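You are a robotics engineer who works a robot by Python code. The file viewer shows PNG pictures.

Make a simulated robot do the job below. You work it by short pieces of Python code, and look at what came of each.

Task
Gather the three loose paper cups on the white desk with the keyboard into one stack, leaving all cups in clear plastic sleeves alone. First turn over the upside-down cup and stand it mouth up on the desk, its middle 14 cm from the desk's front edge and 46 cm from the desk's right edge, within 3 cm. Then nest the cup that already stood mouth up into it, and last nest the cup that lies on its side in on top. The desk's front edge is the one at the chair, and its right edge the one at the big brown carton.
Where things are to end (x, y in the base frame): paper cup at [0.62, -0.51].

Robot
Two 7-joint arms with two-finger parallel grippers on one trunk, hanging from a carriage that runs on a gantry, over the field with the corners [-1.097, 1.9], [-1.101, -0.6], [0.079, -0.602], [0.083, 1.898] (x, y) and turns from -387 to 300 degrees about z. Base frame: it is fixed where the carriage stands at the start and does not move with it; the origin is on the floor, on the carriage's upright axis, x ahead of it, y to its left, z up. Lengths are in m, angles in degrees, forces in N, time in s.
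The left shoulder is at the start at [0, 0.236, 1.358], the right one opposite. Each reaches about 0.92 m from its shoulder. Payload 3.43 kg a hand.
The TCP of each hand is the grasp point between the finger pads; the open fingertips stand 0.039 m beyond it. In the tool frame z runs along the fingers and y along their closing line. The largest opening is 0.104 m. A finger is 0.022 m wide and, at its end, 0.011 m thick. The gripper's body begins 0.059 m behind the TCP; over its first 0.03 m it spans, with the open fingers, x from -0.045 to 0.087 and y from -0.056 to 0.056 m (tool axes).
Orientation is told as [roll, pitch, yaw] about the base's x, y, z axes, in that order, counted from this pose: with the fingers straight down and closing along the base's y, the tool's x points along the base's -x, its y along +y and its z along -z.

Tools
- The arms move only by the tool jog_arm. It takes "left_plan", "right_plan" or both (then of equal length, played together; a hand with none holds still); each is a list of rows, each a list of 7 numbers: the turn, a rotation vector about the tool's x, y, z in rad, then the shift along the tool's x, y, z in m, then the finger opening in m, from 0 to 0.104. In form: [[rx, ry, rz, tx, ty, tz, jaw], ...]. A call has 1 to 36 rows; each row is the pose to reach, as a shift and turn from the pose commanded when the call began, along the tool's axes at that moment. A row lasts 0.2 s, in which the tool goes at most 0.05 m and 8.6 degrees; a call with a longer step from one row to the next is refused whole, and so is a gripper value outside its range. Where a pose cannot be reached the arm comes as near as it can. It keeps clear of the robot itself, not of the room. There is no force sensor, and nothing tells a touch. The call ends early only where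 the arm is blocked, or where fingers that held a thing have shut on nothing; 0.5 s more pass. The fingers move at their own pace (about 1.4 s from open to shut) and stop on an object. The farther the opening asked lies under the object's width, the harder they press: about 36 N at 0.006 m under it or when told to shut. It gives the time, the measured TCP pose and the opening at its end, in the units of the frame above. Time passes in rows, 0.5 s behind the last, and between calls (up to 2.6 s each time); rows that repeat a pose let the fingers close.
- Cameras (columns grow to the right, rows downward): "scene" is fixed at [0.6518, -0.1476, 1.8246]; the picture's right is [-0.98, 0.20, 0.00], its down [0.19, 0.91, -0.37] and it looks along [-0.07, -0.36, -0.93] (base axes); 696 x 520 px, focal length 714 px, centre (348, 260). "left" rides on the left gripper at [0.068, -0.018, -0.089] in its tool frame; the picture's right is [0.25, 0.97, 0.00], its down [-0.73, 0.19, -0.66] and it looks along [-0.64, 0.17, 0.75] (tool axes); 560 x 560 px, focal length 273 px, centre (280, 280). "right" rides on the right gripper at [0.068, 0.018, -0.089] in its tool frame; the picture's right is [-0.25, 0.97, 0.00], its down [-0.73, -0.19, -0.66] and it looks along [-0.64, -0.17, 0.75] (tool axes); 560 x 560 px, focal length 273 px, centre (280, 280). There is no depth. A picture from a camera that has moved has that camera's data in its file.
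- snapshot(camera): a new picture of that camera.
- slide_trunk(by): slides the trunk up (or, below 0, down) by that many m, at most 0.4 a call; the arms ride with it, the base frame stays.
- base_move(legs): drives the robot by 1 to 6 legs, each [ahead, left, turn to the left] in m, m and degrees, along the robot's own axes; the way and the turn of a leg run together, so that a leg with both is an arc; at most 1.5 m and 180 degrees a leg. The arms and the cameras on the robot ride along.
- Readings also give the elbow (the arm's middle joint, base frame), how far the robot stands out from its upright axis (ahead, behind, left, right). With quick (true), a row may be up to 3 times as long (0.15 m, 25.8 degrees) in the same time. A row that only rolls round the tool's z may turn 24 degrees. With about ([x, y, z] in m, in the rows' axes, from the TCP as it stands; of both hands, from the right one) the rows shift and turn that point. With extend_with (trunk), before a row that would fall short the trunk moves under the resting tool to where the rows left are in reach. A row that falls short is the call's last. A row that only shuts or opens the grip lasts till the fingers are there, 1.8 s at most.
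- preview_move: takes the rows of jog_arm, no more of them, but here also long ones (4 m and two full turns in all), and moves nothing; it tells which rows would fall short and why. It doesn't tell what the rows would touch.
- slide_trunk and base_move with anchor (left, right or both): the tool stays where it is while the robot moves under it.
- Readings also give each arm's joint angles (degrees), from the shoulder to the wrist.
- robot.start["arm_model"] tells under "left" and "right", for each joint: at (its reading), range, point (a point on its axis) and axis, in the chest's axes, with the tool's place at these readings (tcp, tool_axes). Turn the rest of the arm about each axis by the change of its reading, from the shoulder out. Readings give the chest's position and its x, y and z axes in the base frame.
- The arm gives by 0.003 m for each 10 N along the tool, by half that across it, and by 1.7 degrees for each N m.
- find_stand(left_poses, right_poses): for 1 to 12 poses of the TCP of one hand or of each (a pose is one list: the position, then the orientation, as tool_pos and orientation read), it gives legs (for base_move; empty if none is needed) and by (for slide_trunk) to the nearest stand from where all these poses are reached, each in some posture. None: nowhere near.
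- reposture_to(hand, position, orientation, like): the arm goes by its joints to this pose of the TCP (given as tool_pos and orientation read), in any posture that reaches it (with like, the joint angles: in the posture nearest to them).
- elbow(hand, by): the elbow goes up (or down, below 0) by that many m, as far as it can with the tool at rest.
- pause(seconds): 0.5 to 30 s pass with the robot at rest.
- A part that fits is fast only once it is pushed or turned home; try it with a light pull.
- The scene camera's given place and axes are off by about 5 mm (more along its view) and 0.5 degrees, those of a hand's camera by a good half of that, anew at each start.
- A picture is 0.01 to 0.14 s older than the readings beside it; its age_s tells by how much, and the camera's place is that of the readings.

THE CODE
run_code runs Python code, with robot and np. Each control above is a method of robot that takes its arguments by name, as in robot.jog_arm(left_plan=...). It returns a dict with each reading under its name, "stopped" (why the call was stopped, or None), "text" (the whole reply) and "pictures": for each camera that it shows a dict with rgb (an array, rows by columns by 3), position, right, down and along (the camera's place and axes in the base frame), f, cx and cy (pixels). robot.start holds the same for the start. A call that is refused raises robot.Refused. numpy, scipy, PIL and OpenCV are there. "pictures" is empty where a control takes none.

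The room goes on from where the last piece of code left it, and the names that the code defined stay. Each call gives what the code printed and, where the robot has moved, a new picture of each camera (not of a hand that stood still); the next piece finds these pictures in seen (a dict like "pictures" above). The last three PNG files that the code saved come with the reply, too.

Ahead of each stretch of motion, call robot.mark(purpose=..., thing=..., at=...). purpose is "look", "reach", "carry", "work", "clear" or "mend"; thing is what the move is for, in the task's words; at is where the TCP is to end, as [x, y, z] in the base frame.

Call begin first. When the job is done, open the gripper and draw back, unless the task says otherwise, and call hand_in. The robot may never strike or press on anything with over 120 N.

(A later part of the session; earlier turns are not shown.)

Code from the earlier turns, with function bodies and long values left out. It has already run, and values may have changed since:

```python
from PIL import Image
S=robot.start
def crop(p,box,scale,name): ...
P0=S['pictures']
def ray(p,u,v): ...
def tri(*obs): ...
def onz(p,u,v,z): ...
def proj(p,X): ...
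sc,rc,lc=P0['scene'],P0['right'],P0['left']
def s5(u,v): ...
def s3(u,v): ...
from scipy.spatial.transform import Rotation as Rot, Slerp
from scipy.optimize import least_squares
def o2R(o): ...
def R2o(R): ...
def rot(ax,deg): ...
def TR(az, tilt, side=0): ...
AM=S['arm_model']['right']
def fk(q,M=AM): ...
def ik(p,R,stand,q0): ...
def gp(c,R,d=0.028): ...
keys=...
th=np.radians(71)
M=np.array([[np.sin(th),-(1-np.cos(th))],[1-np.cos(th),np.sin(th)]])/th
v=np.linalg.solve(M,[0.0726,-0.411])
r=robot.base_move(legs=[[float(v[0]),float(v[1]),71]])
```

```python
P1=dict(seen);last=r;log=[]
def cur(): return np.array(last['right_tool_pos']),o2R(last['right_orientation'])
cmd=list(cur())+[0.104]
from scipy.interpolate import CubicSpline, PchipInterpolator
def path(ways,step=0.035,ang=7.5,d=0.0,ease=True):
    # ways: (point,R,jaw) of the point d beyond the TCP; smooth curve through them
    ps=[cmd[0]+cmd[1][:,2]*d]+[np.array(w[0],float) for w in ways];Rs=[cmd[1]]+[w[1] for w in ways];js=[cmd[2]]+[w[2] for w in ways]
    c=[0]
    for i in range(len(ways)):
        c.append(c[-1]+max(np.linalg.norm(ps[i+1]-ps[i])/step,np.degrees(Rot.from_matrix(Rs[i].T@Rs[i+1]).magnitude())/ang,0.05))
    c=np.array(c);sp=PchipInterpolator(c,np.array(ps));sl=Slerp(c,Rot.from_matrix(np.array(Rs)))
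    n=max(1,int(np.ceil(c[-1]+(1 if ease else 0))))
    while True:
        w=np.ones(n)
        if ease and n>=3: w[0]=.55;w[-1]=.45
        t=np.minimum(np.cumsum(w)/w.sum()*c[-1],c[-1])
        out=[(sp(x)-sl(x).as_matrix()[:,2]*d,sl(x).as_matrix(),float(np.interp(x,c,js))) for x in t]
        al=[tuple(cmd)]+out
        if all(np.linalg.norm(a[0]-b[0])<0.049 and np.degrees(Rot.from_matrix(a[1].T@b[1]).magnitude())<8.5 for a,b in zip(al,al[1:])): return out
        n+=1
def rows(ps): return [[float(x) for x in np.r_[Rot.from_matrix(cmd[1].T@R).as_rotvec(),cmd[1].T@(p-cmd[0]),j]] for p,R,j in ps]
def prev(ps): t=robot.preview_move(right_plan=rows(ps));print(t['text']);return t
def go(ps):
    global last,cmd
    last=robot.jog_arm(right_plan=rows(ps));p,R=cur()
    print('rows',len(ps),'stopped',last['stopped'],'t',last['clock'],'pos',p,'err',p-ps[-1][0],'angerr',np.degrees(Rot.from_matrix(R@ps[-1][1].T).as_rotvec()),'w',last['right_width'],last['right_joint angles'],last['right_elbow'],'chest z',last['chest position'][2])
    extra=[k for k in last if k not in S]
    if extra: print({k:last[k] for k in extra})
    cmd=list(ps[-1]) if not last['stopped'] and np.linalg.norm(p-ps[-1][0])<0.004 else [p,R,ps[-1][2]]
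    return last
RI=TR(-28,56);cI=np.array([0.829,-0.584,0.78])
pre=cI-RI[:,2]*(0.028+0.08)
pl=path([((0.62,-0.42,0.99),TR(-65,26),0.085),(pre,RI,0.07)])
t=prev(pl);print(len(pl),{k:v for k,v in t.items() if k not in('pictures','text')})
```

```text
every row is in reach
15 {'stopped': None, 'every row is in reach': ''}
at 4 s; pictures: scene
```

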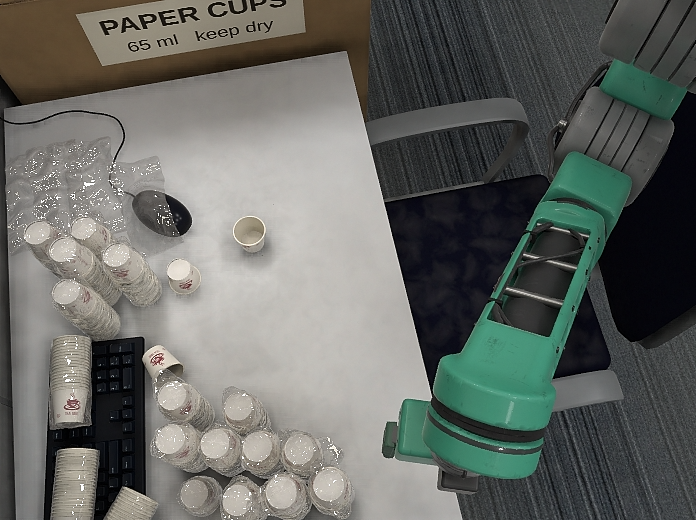

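```python
robot.mark(purpose='reach',thing='upside-down paper cup',at=[float(x) for x in pre])
go(pl);print(last['text'])
```

```text
rows 15 stopped None t 7.1 pos [ 0.7479 -0.5442  0.8397] err [-0.002  -0.0022 -0.0007] angerr [ 0.1477 -0.0795 -0.3513] w 0.0714 [65.7, -41.5, 43.7, 76.1, 120.6, 43.5, 50.5] [0.2286, -0.4898, 1.074] chest z 1.3551
{"right joints allow a turn about the tool's z of": [120.0, -250.0]}
clock: 7.1
left_tool_pos: [0.2043, -0.1071, 1.0573]
left_orientation: [0.0, 0.0, 70.7]
left_width: 0.1038
left_joint angles: [-38.4, -37.4, 92.9, 56.6, 59.0, -146.6, 97.5]
left_elbow: [-0.1012, -0.3011, 1.1647]
right_tool_pos: [0.7479, -0.5442, 0.8397]
right_orientation: [-0.3, 56.0, 151.4]
right_width: 0.0714
right_joint angles: [65.7, -41.5, 43.7, 76.1, 120.6, 43.5, 50.5]
right_elbow: [0.2286, -0.4898, 1.074]
right joints allow a turn about the tool's z of: [120.0, -250.0]
trunk travel left (down, up): [-0.371, 0.269]
robot x, y, heading: [0.0688, -0.4063, 70.8]
stands out: [0.384, 0.167, 0.383, 0.723]
chest position: [0.0711, -0.4084, 1.3551]
chest axes: [[0.3307, 0.9437, 0.0], [-0.9437, 0.3307, 0.0], [0.0, 0.0, 1.0]]
at 7 s; pictures: scene, right
```

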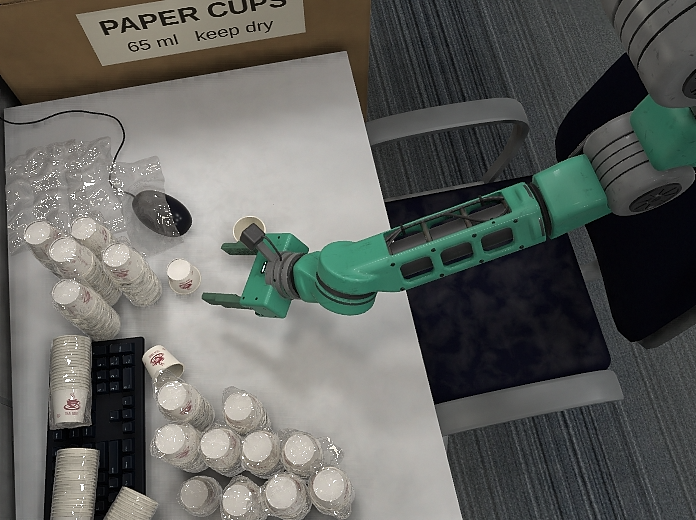

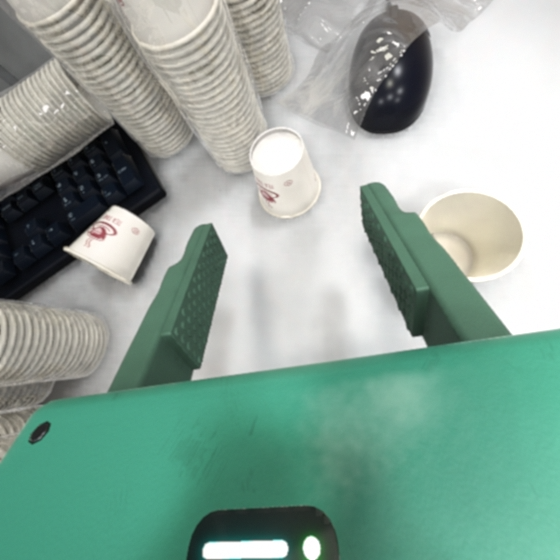

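```python
P2=dict(seen);L2=last
from PIL import ImageDraw
def circ(c,ax,r,n=72):
    ax=np.array(ax,float);ax/=np.linalg.norm(ax);a=np.cross(ax,[0.3,0.5,0.1]);a/=np.linalg.norm(a);b=np.cross(ax,a);t=np.linspace(0,2*np.pi,n,endpoint=False)
    return np.array(c)+r*(np.outer(np.cos(t),a)+np.outer(np.sin(t),b))
def over(p,box,scale,name,sets=()):
    im=Image.fromarray(np.asarray(p['rgb']).astype(np.uint8)).crop(box);im=im.resize((im.width*scale,im.height*scale),Image.BICUBIC);d=ImageDraw.Draw(im)
    for X,col in sets:
        for u,v in np.atleast_2d(proj(p,X)):
            x,y=(u-box[0])*scale,(v-box[1])*scale;d.ellipse([x-1.3,y-1.3,x+1.3,y+1.3],fill=col)
    im.save(name)
def tips(L):
    p,R=np.array(L['right_tool_pos']),o2R(L['right_orientation']);w=L['right_width']/2
    return np.array([p+R@[x,s*w,z] for s in(1,-1) for x,z in [(x,.039) for x in np.linspace(-.011,.011,5)]+[(x,z) for x in(-.011,.011) for z in np.linspace(0,.03,4)]])
over(P2['right'],(170,110,410,290),5,'a.png',[(tips(last),'red')])
over(P2['scene'],(135,200,315,390),6,'b.png',[(tips(last),'red')])
over(P2['right'],(400,170,540,300),7,'c.png')
```

```text
at 7 s; pictures: a.png, b.png, c.png
```

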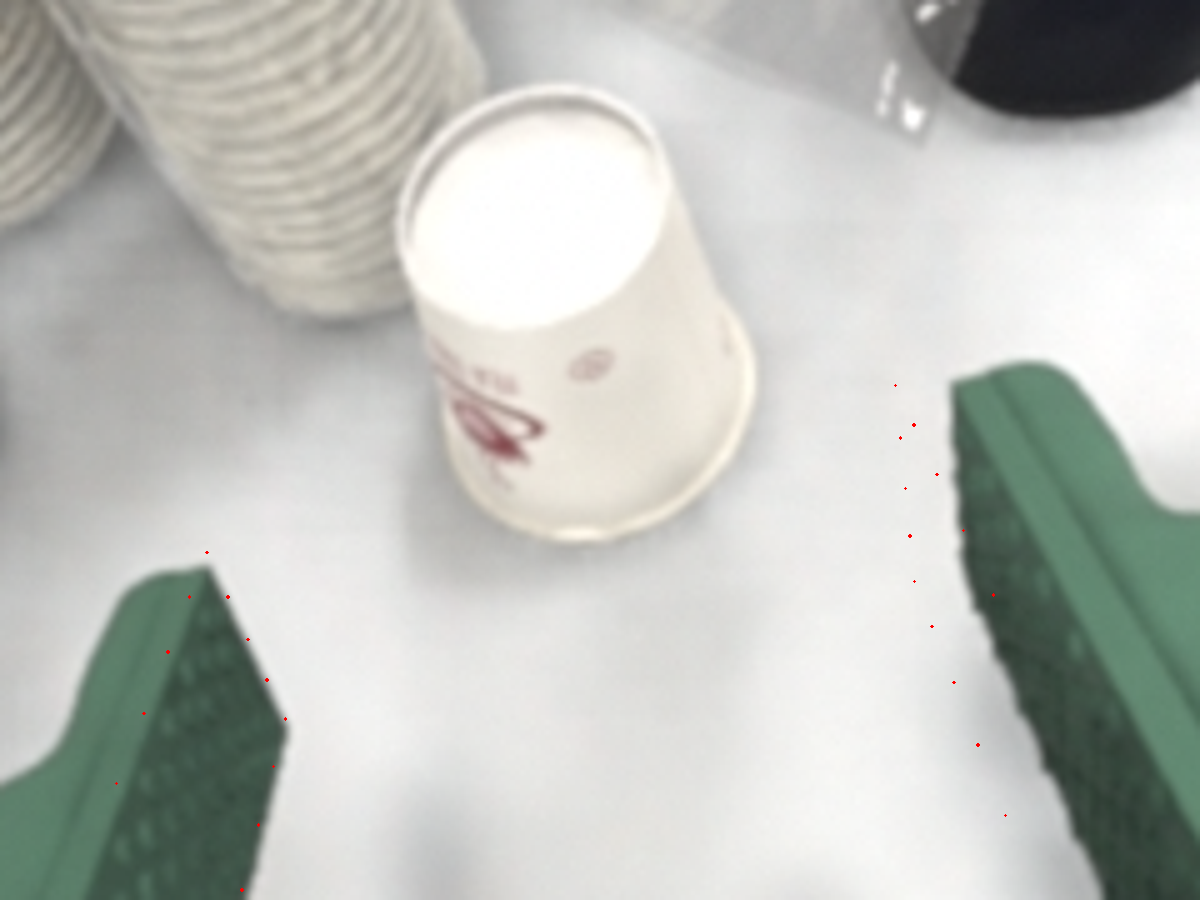

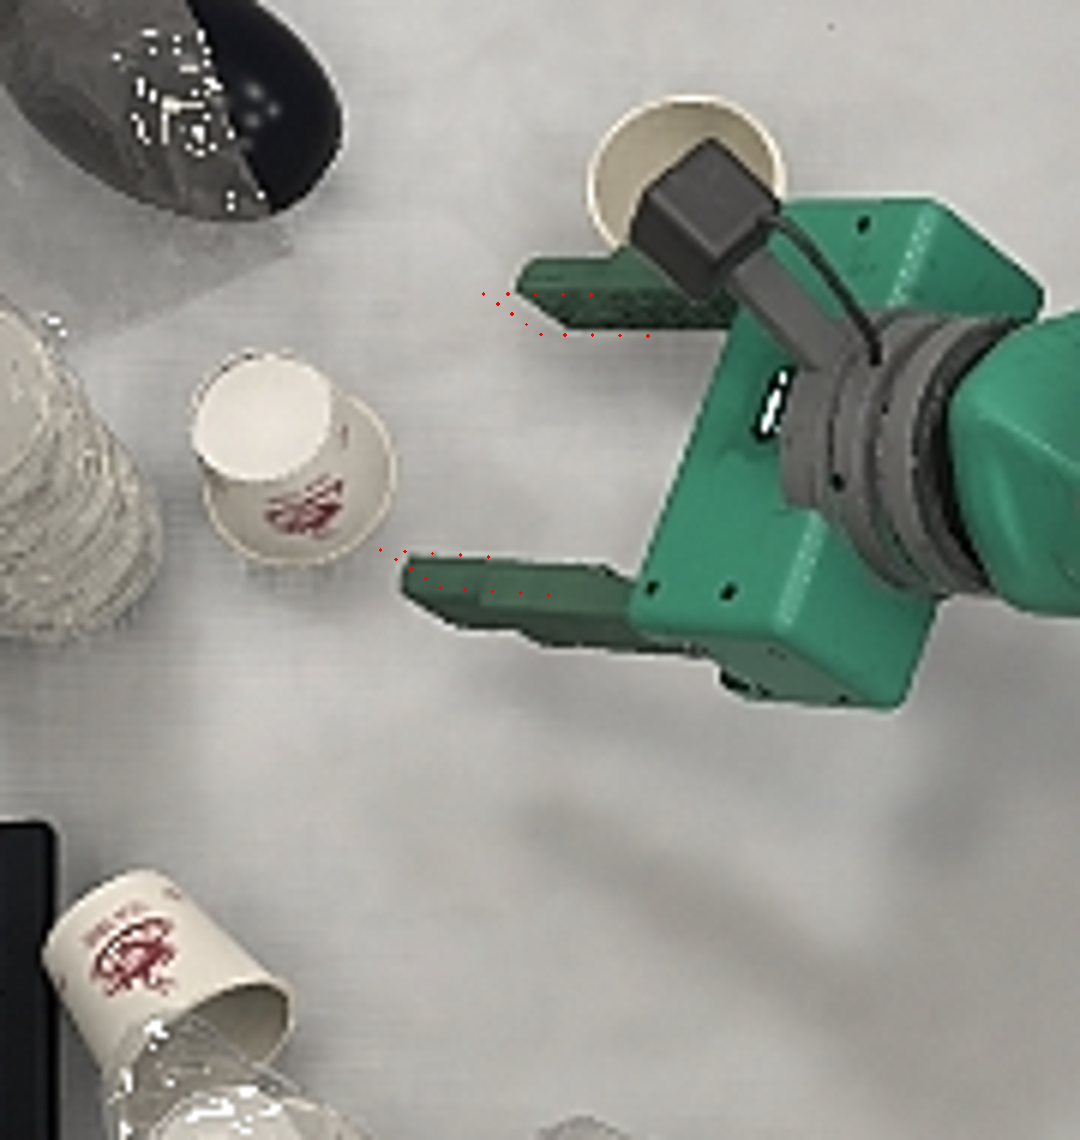

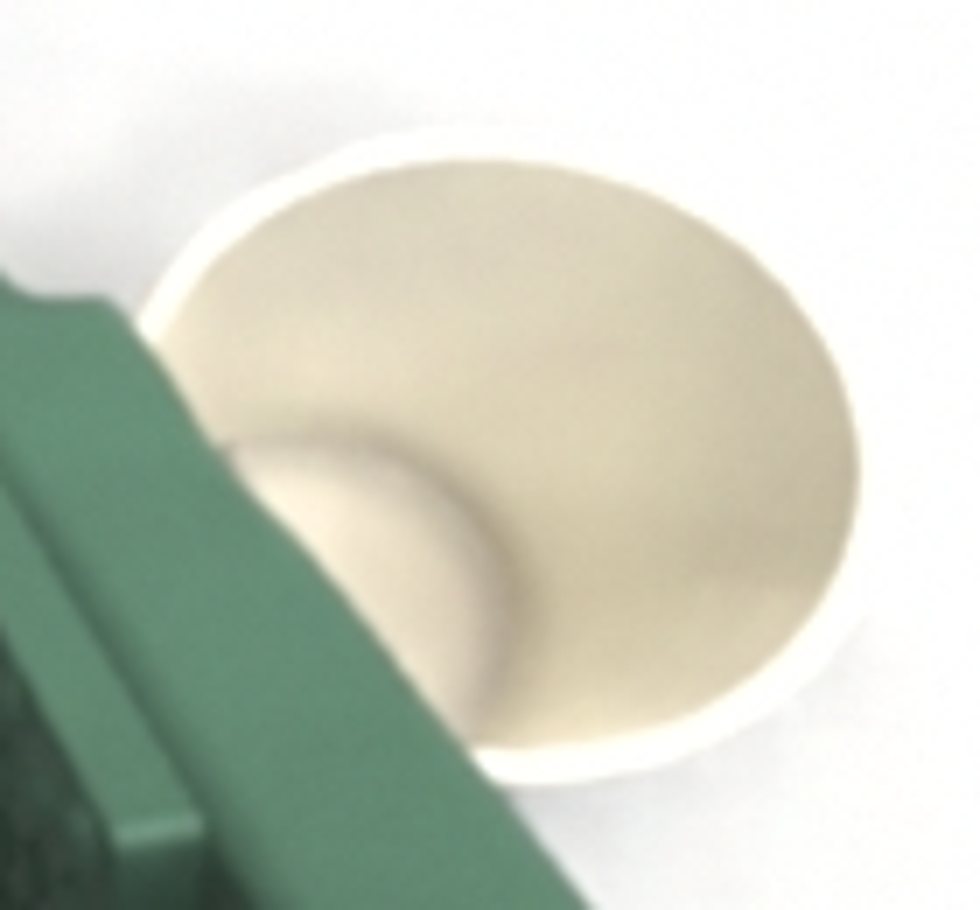

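```python
s=robot.snapshot(camera='right');print(s['text'])
P2r=s['pictures']['right'];print({k:v for k,v in P2r.items() if k!='rgb'},{k:v for k,v in P2['right'].items() if k!='rgb'})
over(P1['right'],(150,150,450,300),4,'a.png',[(tips(r),'red')])
over(P0['right'],(150,150,450,300),4,'b.png',[(tips(S),'red')])
over(P2r,(40,170,190,320),7,'c.png')
```

```text
taken
{'position': array([ 0.7089, -0.5431,  0.9477]), 'right': array([-0.5811, -0.7853, -0.2135]), 'down': array([-0.7488,  0.6187, -0.2376]), 'along': array([ 0.3186,  0.0217, -0.9476]), 'f': 273.4, 'cx': 280.0, 'cy': 280.0, 'age_s': 0.108} {'position': array([ 0.7089, -0.5431,  0.9477]), 'right': array([-0.5811, -0.7853, -0.2135]), 'down': array([-0.7488,  0.6187, -0.2376]), 'along': array([ 0.3186,  0.0217, -0.9476]), 'f': 273.4, 'cx': 280.0, 'cy': 280.0, 'age_s': 0.108}
at 7 s; pictures: a.png, b.png, c.png
```

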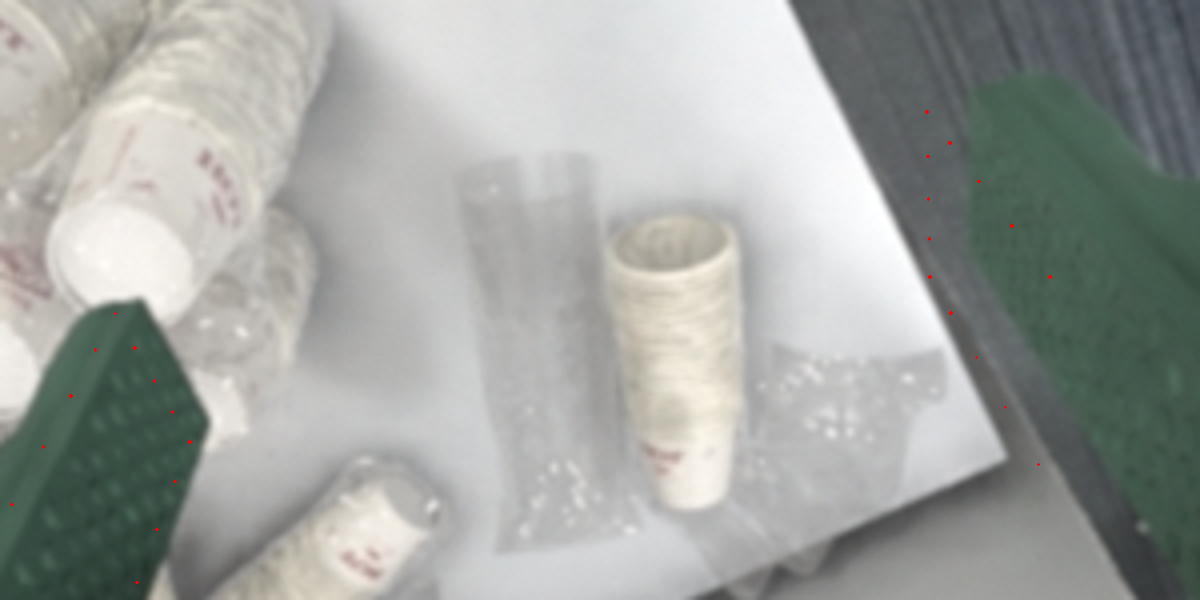

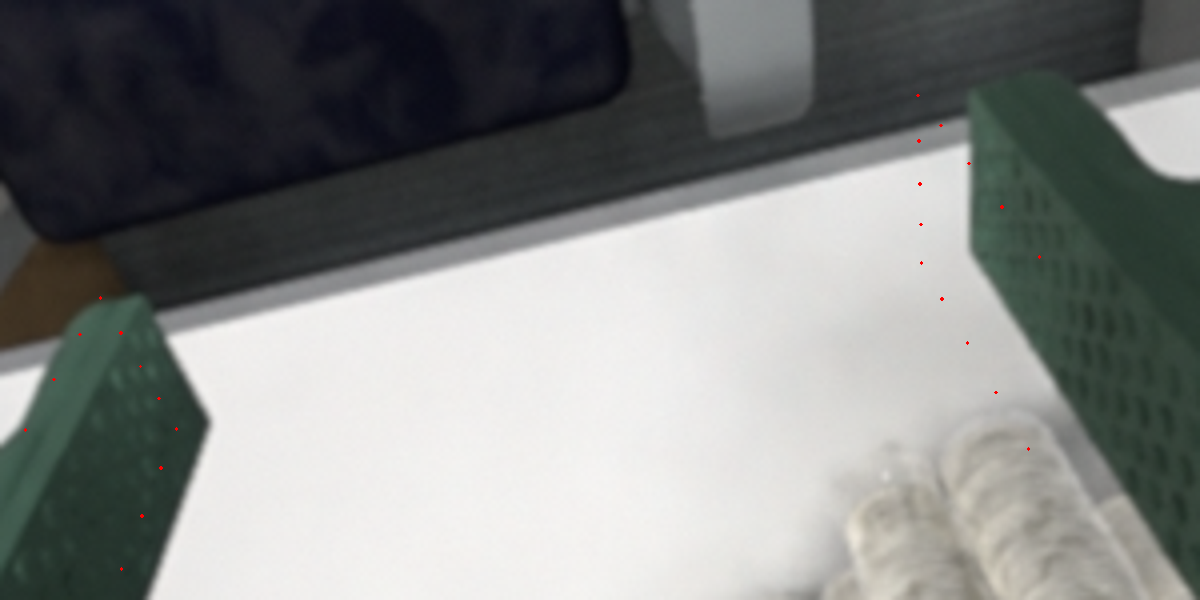

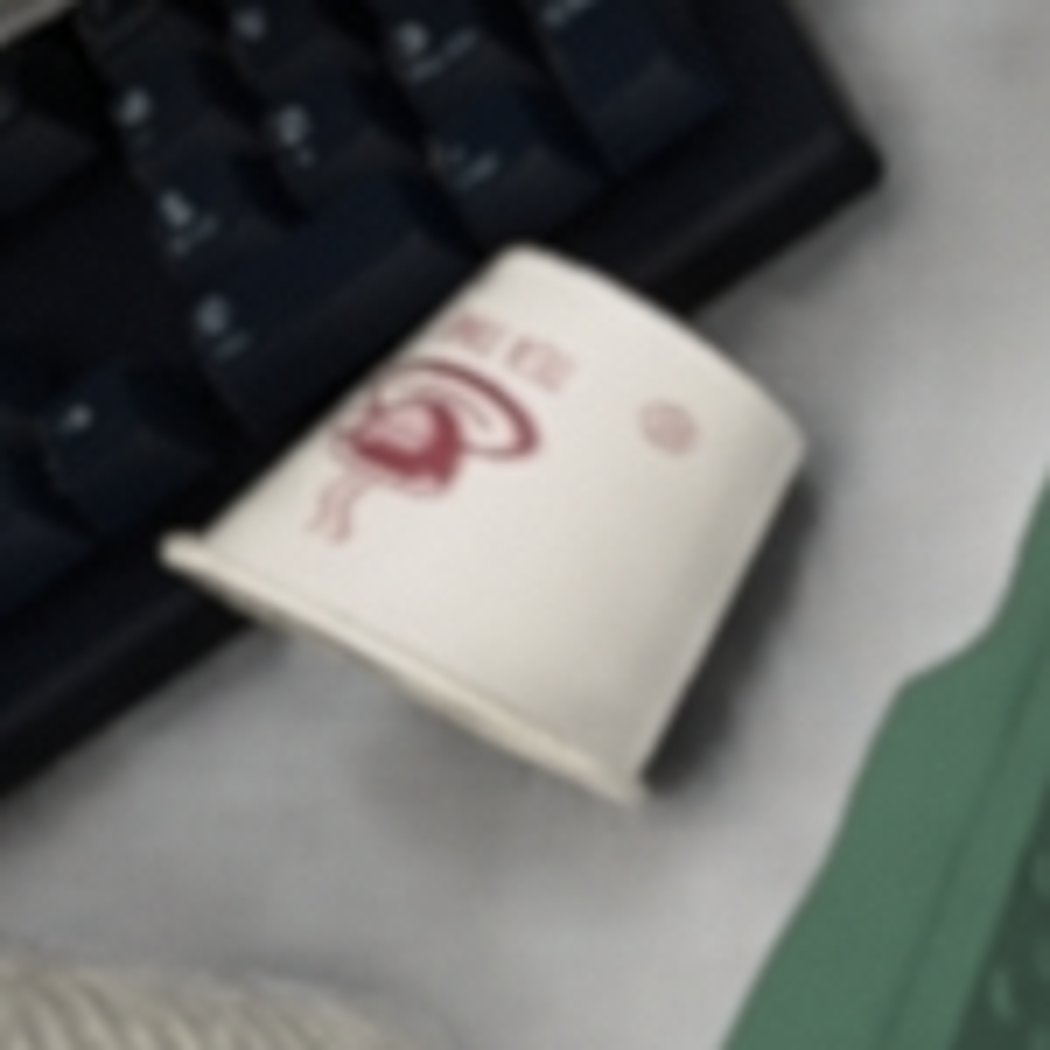

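```python
def camR(p): return np.array([p['right'],p['down'],p['along']]).T
for P,L in((P0,S),(P1,r),(P2,L2)):
    R=o2R(L['right_orientation']);print(R.T@(P['right']['position']-L['right_tool_pos']),(R.T@camR(P['right'])).T.ravel())
CT=np.array([0.068,0.018,-0.089]);CR=Rot.from_matrix(np.array([o2R(L['right_orientation']).T@camR(P['right']) for P,L in((P0,S),(P1,r),(P2,L2))])).mean().as_matrix()
def adj(p,x,dp=0):
    R=camR(p);R2=R@Rot.from_rotvec(x[3:6]).as_matrix();q=dict(p);q['position']=p['position']+R@x[:3]+dp;q['right'],q['down'],q['along']=R2.T;return q
toolcam=dict(position=CT,right=CR[:,0],down=CR[:,1],along=CR[:,2],f=273.4,cx=280.,cy=280.)
def px(box,s,pts): return np.array(pts,float)/s+box
def cdist(p,c,ax,r_,uv):
    Q=proj(p,circ(c,ax,r_,180));A=Q;B=np.roll(Q,-1,0);out=[]
    for w in uv:
        t=np.clip(((w-A)*(B-A)).sum(1)/((B-A)**2).sum(1),0,1);D=np.linalg.norm(A+t[:,None]*(B-A)-w,axis=1);i=D.argmin();e=B[i]-A[i];g=w-A[i]
        out.append(D[i]*np.sign(e[0]*g[1]-e[1]*g[0]))
    return np.array(out)
F1=px((150,150),4,[(143,295),(210,422),(968,92),(970,250)]);F2=px((170,110),5,[(209,567),(289,728),(951,383),(962,578)])
Fs=px((135,200),6,[(410,554),(515,290),(570,330)])
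Ib_h=px((170,110),5,[(397,235),(418,160),(480,101),(555,84),(620,100),(662,150),(405,272),(440,310),(510,330),(590,305),(650,245)])
Im_h=px((170,110),5,[(758,385),(742,320),(735,455),(670,517),(580,543),(500,522),(455,470)])
Ib_s=px((135,200),6,[(191,425),(212,372),(262,350),(310,366),(332,415),(310,462),(255,481),(208,462)])
Im_s=px((135,200),6,[(398,470),(378,412),(380,525),(340,558),(292,568),(240,552),(208,510)])
Ui_h=px((400,170),7,[(165,340),(250,230),(360,175),(480,158),(620,182),(750,258),(835,370),(860,480),(825,610),(720,700),(560,747)])
Uo_h=px((400,170),7,[(135,320),(215,215),(540,783),(700,750),(800,680)])
Uo_s=px((110,190),5,[(615,205),(778,203),(697,127),(695,281),(640,150),(755,150)])
Ub_s=px((110,190),5,[(715,313),(755,295),(680,302)])
Z=[0,0,1]
def res(x):
    h,s_=x[:6],x[6:12];zd,H,rb,rm,ri,ix,iy,ux,uy,fw,fz,fo=x[12:24];d2=x[24:27];d0=x[27:30];cor=x[30:32]
    tc=adj(toolcam,h);H2=adj(P2r,h,d2);H0=adj(rc,h,d0);Sx=adj(sc,s_);o=[]
    def ft(w): return np.array([[fw,-w/2-fo,fz],[-fw,-w/2-fo,fz],[fw,w/2+fo,fz],[-fw,w/2+fo,fz]])
    o+=[(proj(tc,ft(.104))-F1).ravel()/.7,(proj(tc,ft(.0714+x[32]))-F2).ravel()/.7]
    R=camR(P2r)@CR.T;p=P2r['position']+d2-R@CT
    o+=[(proj(Sx,p+ft(.0714+x[32])[[0,2,3]]@R.T)-Fs).ravel()/.7,(p-L2['right_tool_pos'])/.001]
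    o+=[cdist(H2,(ix,iy,zd+H),Z,rb,Ib_h)/.6,cdist(H2,(ix,iy,zd+.001),Z,rm,Im_h)/.6,cdist(Sx,(ix,iy,zd+H),Z,rb,Ib_s)/.5,cdist(Sx,(ix,iy,zd+.001),Z,rm,Im_s)/.5]
    o+=[cdist(H2,(ux,uy,zd+H-.0005),Z,ri,Ui_h)/.7,cdist(H2,(ux,uy,zd+H-.001),Z,rm,Uo_h)/1,cdist(Sx,(ux,uy,zd+H-.001),Z,rm,Uo_s)/.5,cdist(Sx,(ux,uy,zd),Z,rb,Ub_s)/.7]
    o+=[(proj(H0,[(ux,uy,zd+H),(ix,iy,zd+H),(*cor,zd)])-[(216.6,331.4),(251.4,356),(24,274.3)]).ravel()/.8,(proj(Sx,(*cor,zd))-(346.8,51))/.7]
    o+=[h[:3]/.003,h[3:]/.005,s_[:3]/[.005,.005,.01],s_[3:]/.009,d2/.001,d0/.001,[(fw-.011)/.001,(fz-.039)/.001,fo/.0007,x[32]/.0005]]
    return np.concatenate(o)
x0=np.r_[np.zeros(12),.75,.05,.018,.026,.023,.829,-.584,.712,-.625,.011,.039,0,np.zeros(6),.485,-.97,0]
f=least_squares(res,x0,x_scale=.001);X=f.x;sd=np.sqrt(np.diag(np.linalg.inv(f.jac.T@f.jac)))
print(f.cost,len(f.fun));print(X[:6],X[6:12]);print(X[12:24]);print(sd[12:24]);print(X[24:]);print(f.fun.round(1))
```

```text
[ 0.0671  0.0192 -0.088 ] [-0.2521  0.9677 -0.0007 -0.7289 -0.1904 -0.6577 -0.6365 -0.1653  0.7533]
[ 0.0693  0.0185 -0.0877] [-0.2554  0.9669 -0.0007 -0.728  -0.1927 -0.6579 -0.6362 -0.1675  0.7531]
[ 0.0701  0.0172 -0.0893] [-0.2521  0.9677  0.003  -0.7302 -0.1882 -0.6567 -0.635  -0.1676  0.7541]
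96.72002073502757 113
[-0.003  -0.0015  0.0012 -0.0061 -0.0067  0.0013] [-0.0017 -0.0017 -0.0111 -0.0018 -0.0024 -0.0004]
[ 0.7463  0.0477  0.0186  0.0264  0.0238  0.8357 -0.5874  0.7178 -0.6308
  0.0105  0.0385  0.0006]
[0.0018 0.0007 0.0002 0.0002 0.0002 0.0014 0.0008 0.001  0.001  0.0002
 0.0009 0.0004]
[-0.0007 -0.0001 -0.0013  0.0001 -0.0001  0.0005  0.4897 -0.977   0.0014]
[-1.   4.9  0.2  3.9  2.   3.6  0.9  4.6  0.9 -4.3  0.2 -4.3 -2.  -3.6
 -0.9 -4.1 -1.1 -0.1 -1.2  0.  -1.4 -0.4  0.6  0.2  0.7 -0.1 -0.1  0.8
  0.1  0.2 -0.   0.5  0.3  0.6 -0.1 -0.3  0.8  0.5  0.3 -0.1  0.3  0.5
 -0.1  0.   0.1 -0.4 -1.3 -0.8  0.1 -0.4 -0.2 -0.4  0.5 -0.  -0.  -0.3
 -0.4 -0.3 -0.7  0.2  0.2  0.1 -0.2 -0.8 -0.7  0.1  1.6  0.4 -0.4 -0.4
  0.5 -0.6 -0.1 -0.8 -0.1 -0.9  0.6  0.6  0.7 -0.9  0.1 -0.2 -0.1 -0.
  0.3 -0.1  1.3 -0.1 -0.6 -0.4  0.  -1.  -0.5  0.4 -1.2 -1.3  0.3 -0.3
 -0.3 -1.1 -0.2 -0.3 -0.  -0.7 -0.1 -1.3  0.1 -0.1  0.5 -0.5 -0.5  0.9
  2.9]
at 7 s; pictures: none, as the robot has not moved
```

```python
import inspect
def res(x):
    h,s_=x[:6],x[6:12];zd,H,rb,rm,ri,ix,iy,ux,uy,fw,fz,fo=x[12:24];d2=x[24:27];d0=x[27:30];cor=x[30:32]
    tc=adj(toolcam,h);H2=adj(P2r,h,d2);H0=adj(rc,h,d0);Sx=adj(sc,s_);o=[]
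    def ft(w): return np.array([[fw,-w/2-fo,fz],[-fw,-w/2-fo,fz],[fw,w/2+fo,fz],[-fw,w/2+fo,fz]])
    f2=ft(.0714+x[32])+[x[34],0,x[33]]
    o+=[(proj(tc,ft(.104))-F1).ravel()/.7,(proj(tc,f2)-F2).ravel()/.7]
    R=camR(P2r)@CR.T;p=P2r['position']+d2-R@CT
    o+=[(proj(Sx,p+f2[[0,2,3]]@R.T)-Fs).ravel()/.7,(p-L2['right_tool_pos'])/.001]
    o+=[cdist(H2,(ix,iy,zd+H),Z,rb,Ib_h)/.6,cdist(H2,(ix,iy,zd+.001),Z,rm,Im_h)/.6,cdist(Sx,(ix,iy,zd+H),Z,rb,Ib_s)/.5,cdist(Sx,(ix,iy,zd+.001),Z,rm,Im_s)/.5]
    o+=[cdist(H2,(ux,uy,zd+H-.0005),Z,ri,Ui_h)/.7,cdist(H2,(ux,uy,zd+H-.001),Z,rm,Uo_h)/1,cdist(Sx,(ux,uy,zd+H-.001),Z,rm,Uo_s)/.5,cdist(Sx,(ux,uy,zd),Z,rb,Ub_s)/.7]
    o+=[(proj(H0,[(ux,uy,zd+H),(ix,iy,zd+H),(*cor,zd)])-[(216.6,331.4),(251.4,356),(24,274.3)]).ravel()/.8,(proj(Sx,(*cor,zd))-(346.8,51))/.7]
    o+=[h[:3]/.003,h[3:]/.005,s_[:3]/[.005,.005,.01],s_[3:]/.009,d2/.001,d0/.001,[(fw-.011)/.001,(fz-.039)/.001,fo/.0007,x[32]/.0005,x[34]/.002]]
    return np.concatenate(o)
f=least_squares(res,np.r_[x0,0,0],x_scale=.001);X=f.x;sd=np.sqrt(np.diag(np.linalg.inv(f.jac.T@f.jac)))
print(f.cost,len(f.fun));print(X[:6],X[6:12]);print(X[12:24]);print(sd[12:24]);print(X[24:]);print(f.fun.round(1))
a=Image.fromarray(P0['right']['rgb']).crop((40,150,560,420)).resize((1300,675));a.save('a.png')
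a=Image.fromarray(P2['right']['rgb']).crop((40,150,560,420)).resize((1300,675));a.save('b.png')
```

```text
12.900097977474212 114
[-0.0034  0.      0.0006 -0.0062 -0.0037  0.002 ] [ 0.0006 -0.0003 -0.0006 -0.0007 -0.0039  0.0001]
[ 0.7497  0.047   0.0183  0.026   0.0235  0.8324 -0.5858  0.7162 -0.6285
  0.0104  0.0388  0.0005]
[0.0019 0.0007 0.0002 0.0002 0.0002 0.0014 0.0009 0.0011 0.001  0.0002
 0.0009 0.0004]
[-0.0007  0.     -0.0011  0.     -0.0003  0.0002  0.4901 -0.9711  0.0002
 -0.0062  0.0001]
[-0.1  0.7  0.6 -0.5  0.7 -0.5 -0.4 -0.  -0.  -0.4 -0.3  0.1 -0.7  0.2
  0.3  0.3  0.2 -0.1 -0.   0.4 -0.2 -0.   0.6  0.3  0.9 -0.1 -0.1  0.8
  0.1  0.1 -0.1  0.5  0.3  0.6 -0.2 -0.5  0.8  0.6  0.3 -0.1  0.2  0.2
 -0.4 -0.   0.  -0.4 -1.2 -0.6  0.3 -0.2 -0.2 -0.2  0.6  0.1  0.2 -0.2
 -0.3 -0.3 -0.5  0.3  0.3  0.1 -0.2 -0.8 -0.7  0.1  1.5  0.2 -0.4 -0.3
  0.5 -0.6 -0.2 -0.9 -0.7 -0.2  0.8  0.5  0.5 -0.4  0.1  0.  -0.3 -0.1
  0.1 -0.6  0.8  0.2 -0.4 -0.1 -0.2 -1.1  0.   0.2 -1.2 -0.7  0.4  0.1
 -0.1 -0.1 -0.1 -0.4  0.  -0.7  0.  -1.1  0.  -0.3  0.2 -0.6 -0.2  0.8
  0.4  0. ]
at 7 s; pictures: a.png, b.png
```

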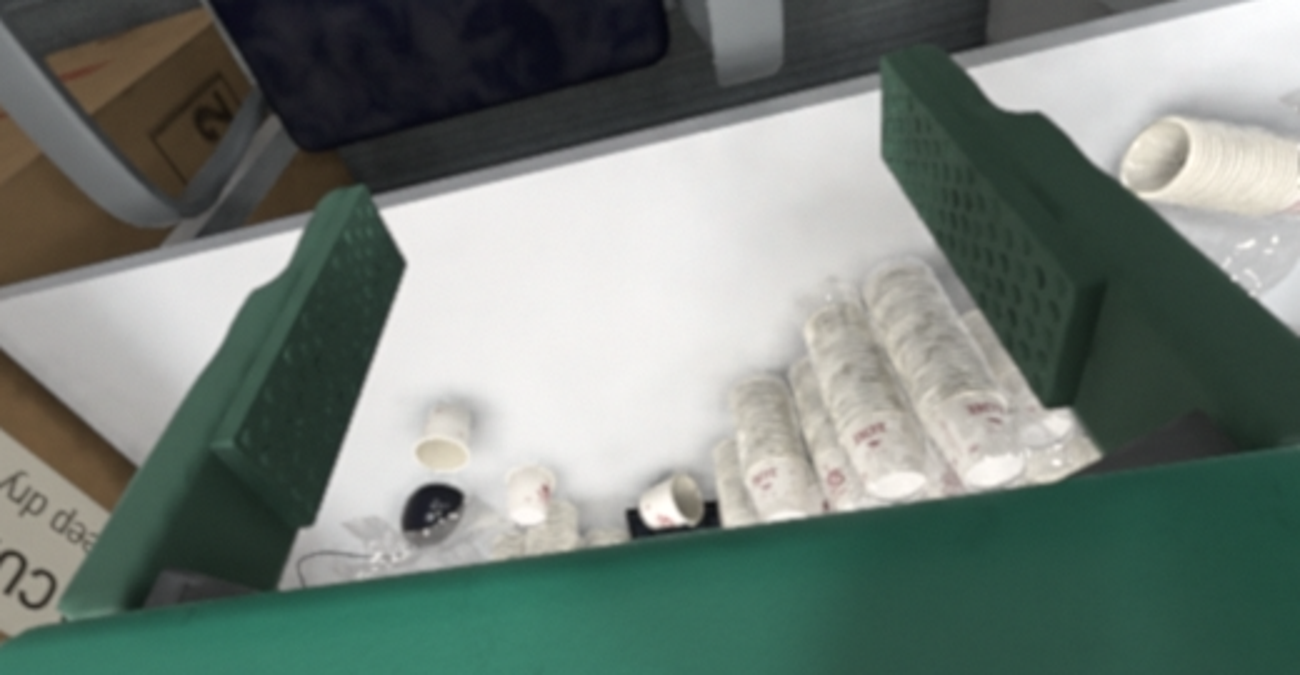

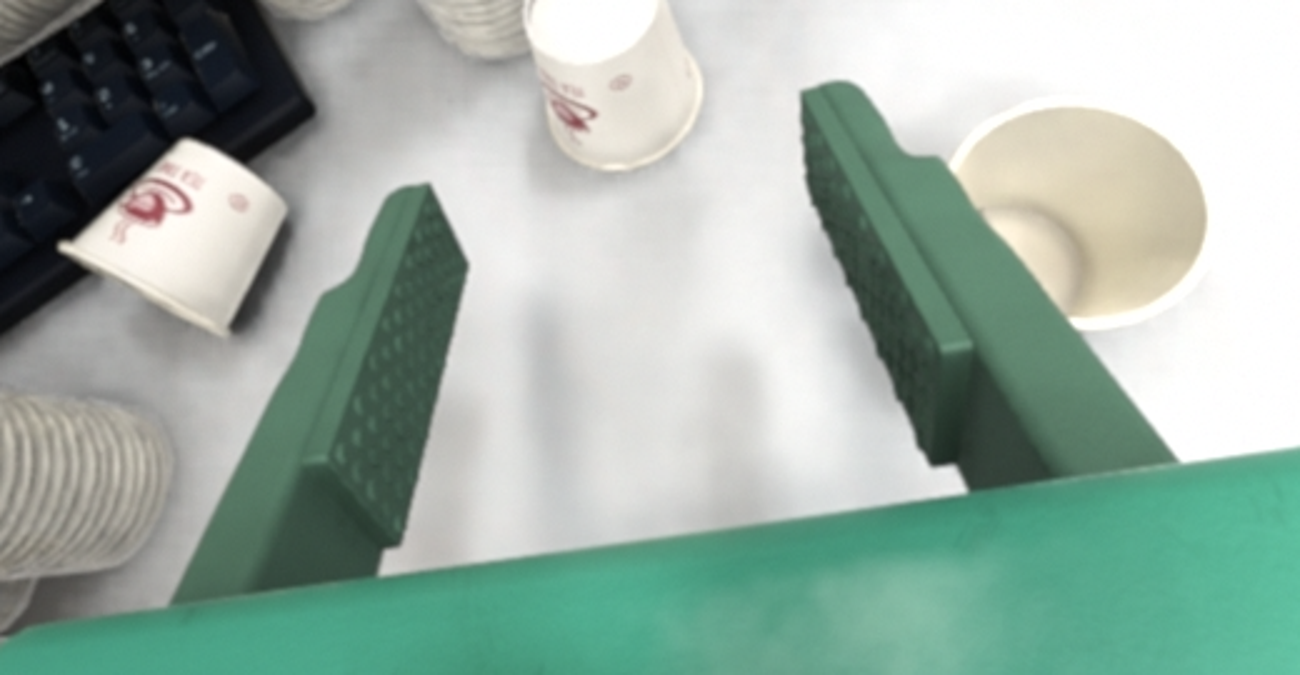

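```python
HC=X[:6].copy();SC=X[6:12].copy();ZD=0.7497;H=0.047;RB=.0183;RM=.026
H2=adj(P2r,HC,X[24:27]);Sx=adj(P2['scene'],SC)
def tipz(w): return 0.0388-0.19*(0.104-w)
def seg(a,b,n=12): return np.linspace(a,b,n)
def box(x0,x1,y0,y1,z0,z1):
    o=[]
    for y in(y0,y1):
        for z in(z0,z1): o.append(seg((x0,y,z),(x1,y,z)))
    for x in(x0,x1):
        for z in(z0,z1): o.append(seg((x,y0,z),(x,y1,z)))
        for y in(y0,y1): o.append(seg((x,y,z0),(x,y,z1)))
    return np.vstack(o)
def fingers(w): t=tipz(w);return np.vstack([box(-.011,.011,s*w/2,s*(w/2+.011),t-.02,t) for s in(1,-1)]+[box(-.012,.012,s*w/2,s*(w/2+.017),-.059,t-.02) for s in(1,-1)])
BODY=box(-.028,.028,-.056,.056,-.105,-.059)
def hand(p,R,w): return np.vstack([fingers(w),BODY])@R.T+p
# sleeve A base
A_h=px((170,110),5,[(245,275),(290,308),(340,320),(400,305)]);A_s=px((110,190),5,[(261,500),(240,555),(175,586),(120,570)])
fa=least_squares(lambda x:np.r_[cdist(H2,(x[0],x[1],ZD+.002),Z,x[2],A_h),cdist(Sx,(x[0],x[1],ZD+.002),Z,x[2],A_s)],[.898,-.583,.028]);print(fa.x,fa.fun)
RI=TR(-28,55);cI=np.array([.8324,-.5858,ZD+.032]);dI=tipz(.043)-.013;gI=cI-RI[:,2]*dI
p,R=cur()
over(Sx,(90,190,330,390),5,'a.png',[(hand(p,R,.0714),'red'),(hand(gI,RI,.06),'blue'),(circ((*fa.x[:2],ZD),Z,fa.x[2]),'lime')])
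hh=hand(gI,RI,.06);print(np.linalg.norm(hh[:,:2]-fa.x[:2],axis=1).min()-fa.x[2],np.linalg.norm(hh[:,:2]-X[19:21],axis=1).min()-RM,hh[:,2].min()-ZD)
```

```text
[ 0.8967 -0.5824  0.0291] [-1.1634 -0.3324  0.7     0.1598 -0.9384  0.8784  1.1489  0.2747]
0.006462269812412127 0.010240769667575176 0.01368018195084364
at 7 s; pictures: a.png
```

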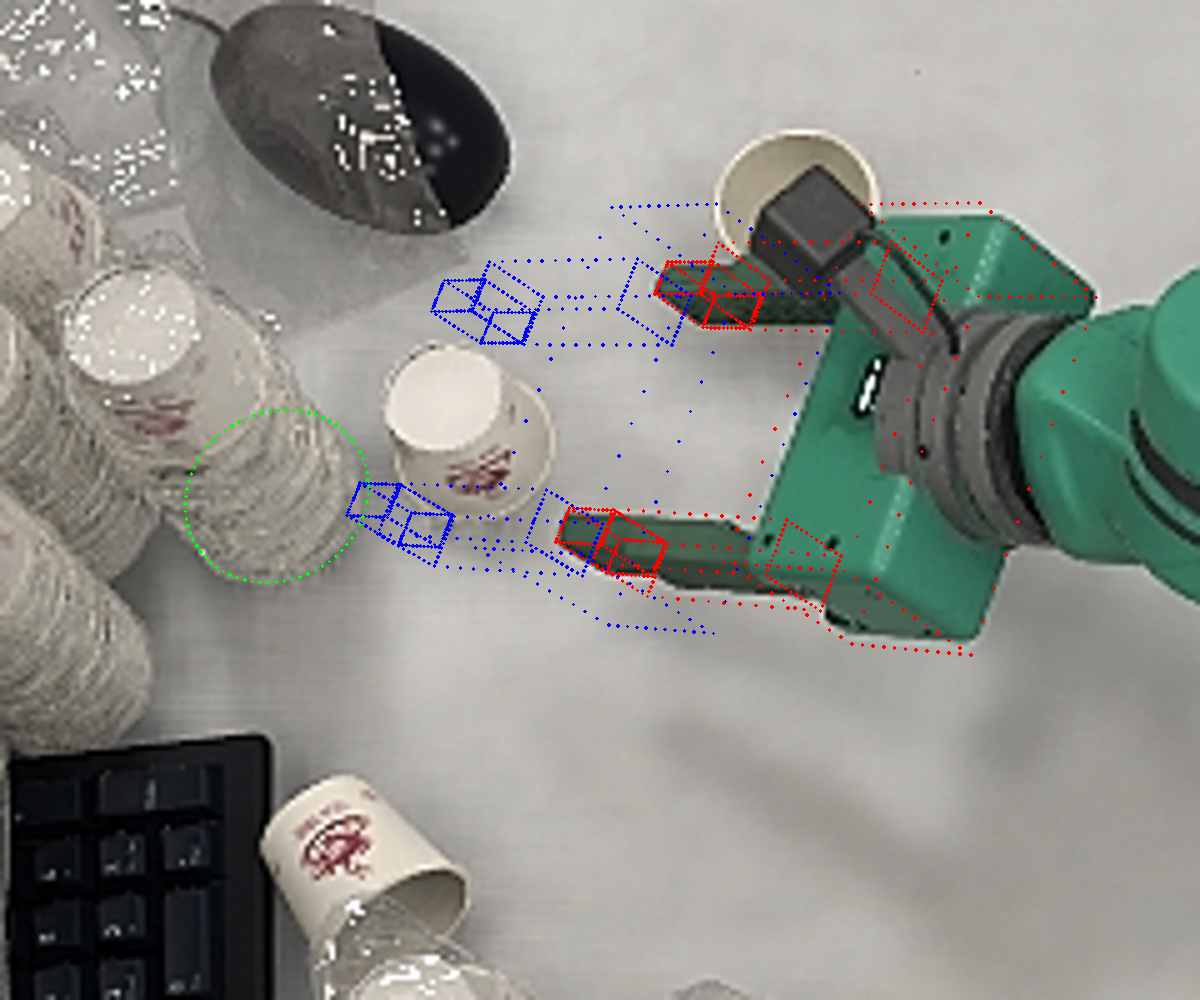

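```python
Rc=camR(P2r)@CR.T;pc=P2r['position']+X[24:27]-Rc@CT
cmd[0]=pc;cmd[1]=Rot.from_matrix(np.array([Rc,cur()[1],cmd[1]])).mean().as_matrix();print(pc)
robot.mark(purpose='reach',thing='upside-down paper cup',at=[float(x) for x in gI])
go(path([(gI,RI,0.058)],step=0.022))
```

```text
[ 0.7485 -0.5439  0.8406]
rows 6 stopped None t 8.7 pos [ 0.8225 -0.58    0.7895] err [ 0.0004  0.0003 -0.0004] angerr [-0.3099  0.2749  0.2269] w 0.059 [72.4, -20.4, 36.7, 56.6, 123.9, 34.2, 50.0] [0.3189, -0.4841, 1.0597] chest z 1.3551
{"right joints allow a turn about the tool's z of": [120.0, -260.0]}
at 9 s; pictures: scene, right
```

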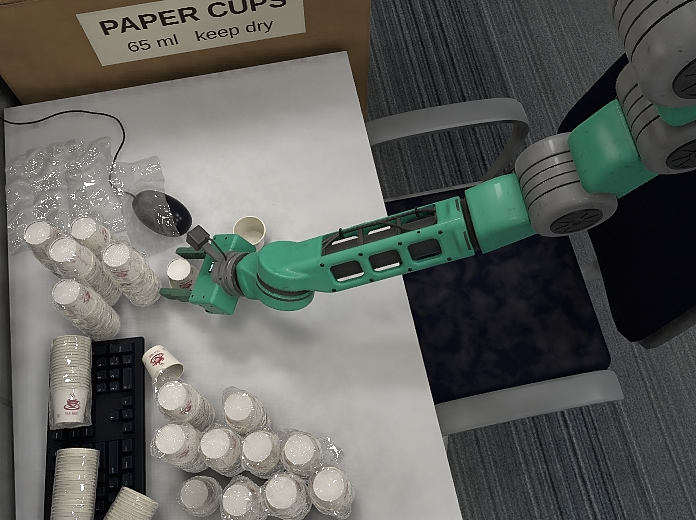

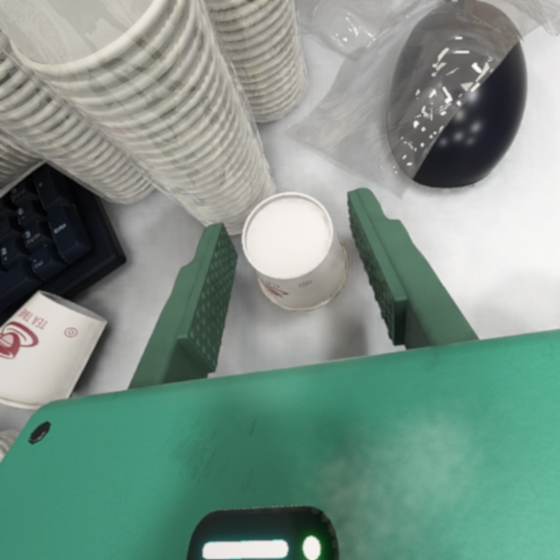

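```python
P3=dict(seen);L3=last;TC=adj(toolcam,HC)
def tcam(p): q=dict(TC);q['rgb']=p['rgb'];return q
def wcam(p,pos,R):
    q=tcam(p);q['position']=pos+R@TC['position']
    for k in('right','down','along'): q[k]=R@TC[k]
    return q
def cup(b,a): a=np.array(a,float);return np.vstack([circ(b,a,RB),circ(np.array(b)+a*(H-.001),a,RM)])
W=wcam(seen['right'],cmd[0],cmd[1])
over(W,(160,160,420,360),5,'a.png',[(cup((.8324,-.5858,ZD+H),(0,0,-1)),'red'),(fingers(.059)@cmd[1].T+cmd[0],'blue')])
```

```text
at 9 s; pictures: a.png
```

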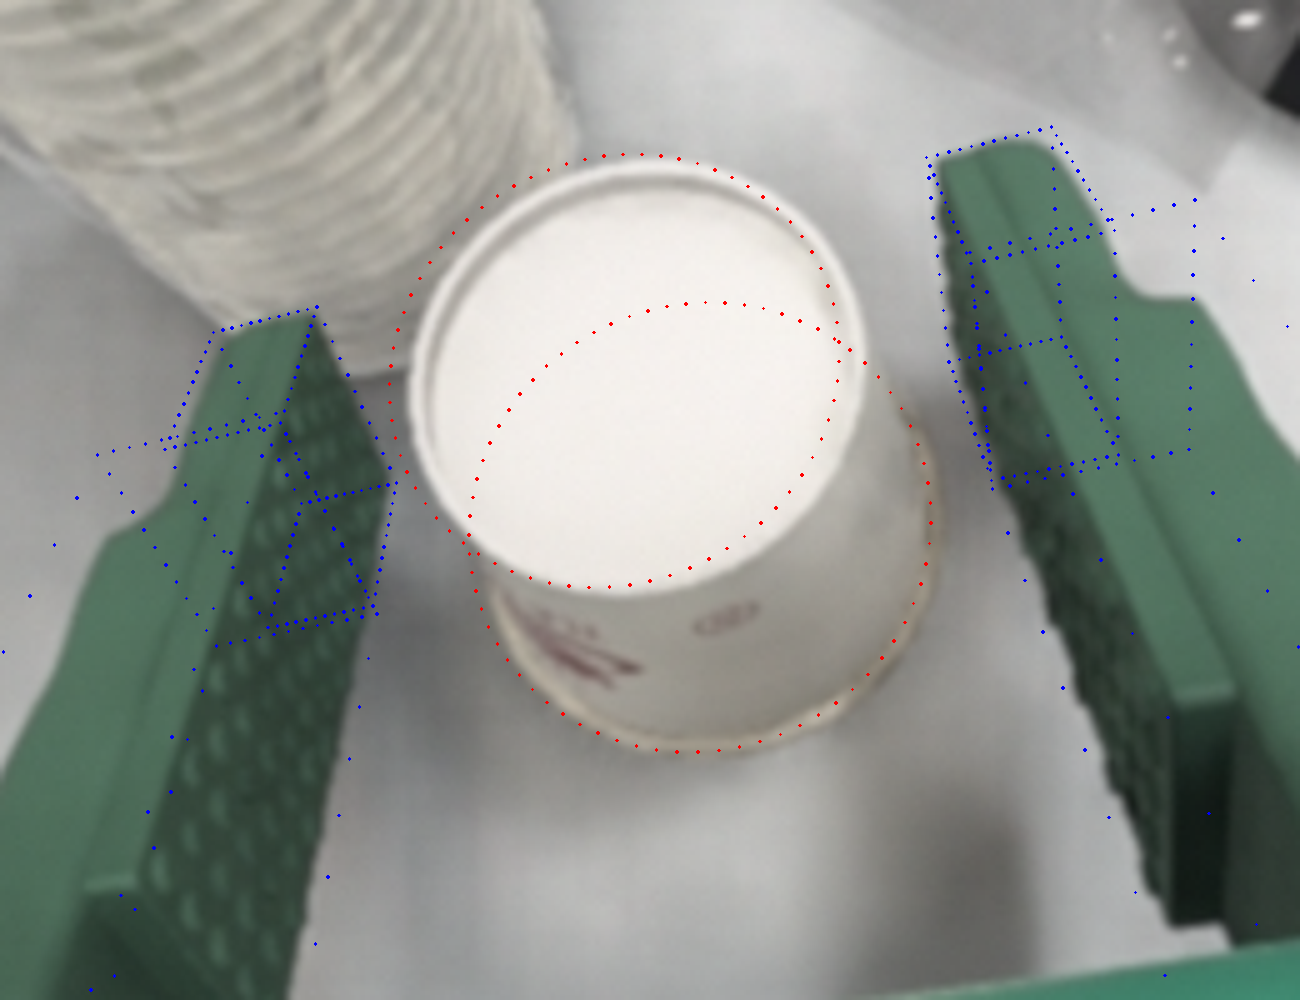

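```python
def grip(w): return go([(cmd[0],cmd[1],w)])
grip(0.041)
```

```text
rows 1 stopped None t 9.8 pos [ 0.8227 -0.5801  0.7898] err [ 0.0006  0.0002 -0.0001] angerr [-0.3509  0.0706  0.3082] w 0.041 [72.4, -20.5, 36.7, 56.7, 123.9, 34.2, 50.0] [0.3189, -0.4841, 1.0597] chest z 1.3551
{"right joints allow a turn about the tool's z of": [120.0, -260.0]}
at 10 s; pictures: scene, right
```

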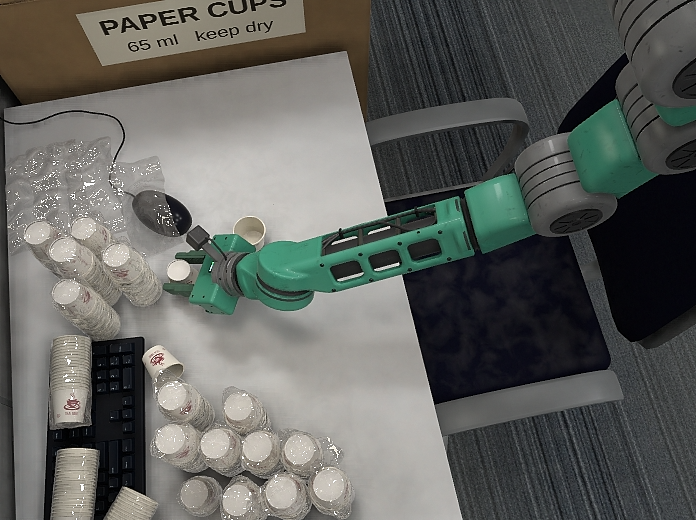

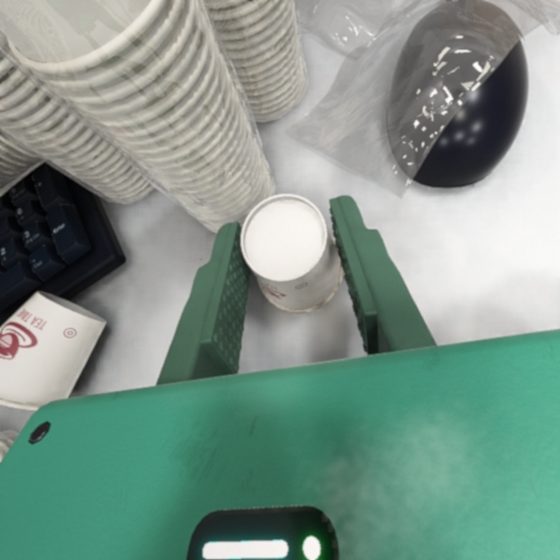

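```python
P4=dict(seen)
W=wcam(seen['right'],cmd[0],cmd[1])
over(W,(190,170,390,340),6,'a.png',[(cup((.8324,-.5858,ZD+H),(0,0,-1)),'red'),(fingers(.041)@cmd[1].T+cmd[0],'blue')])
over(wcam(P3['right'],cmd[0],cmd[1]),(190,170,390,340),6,'b.png',[(cup((.8324,-.5858,ZD+H),(0,0,-1)),'red')])
```

```text
at 10 s; pictures: a.png, b.png
```

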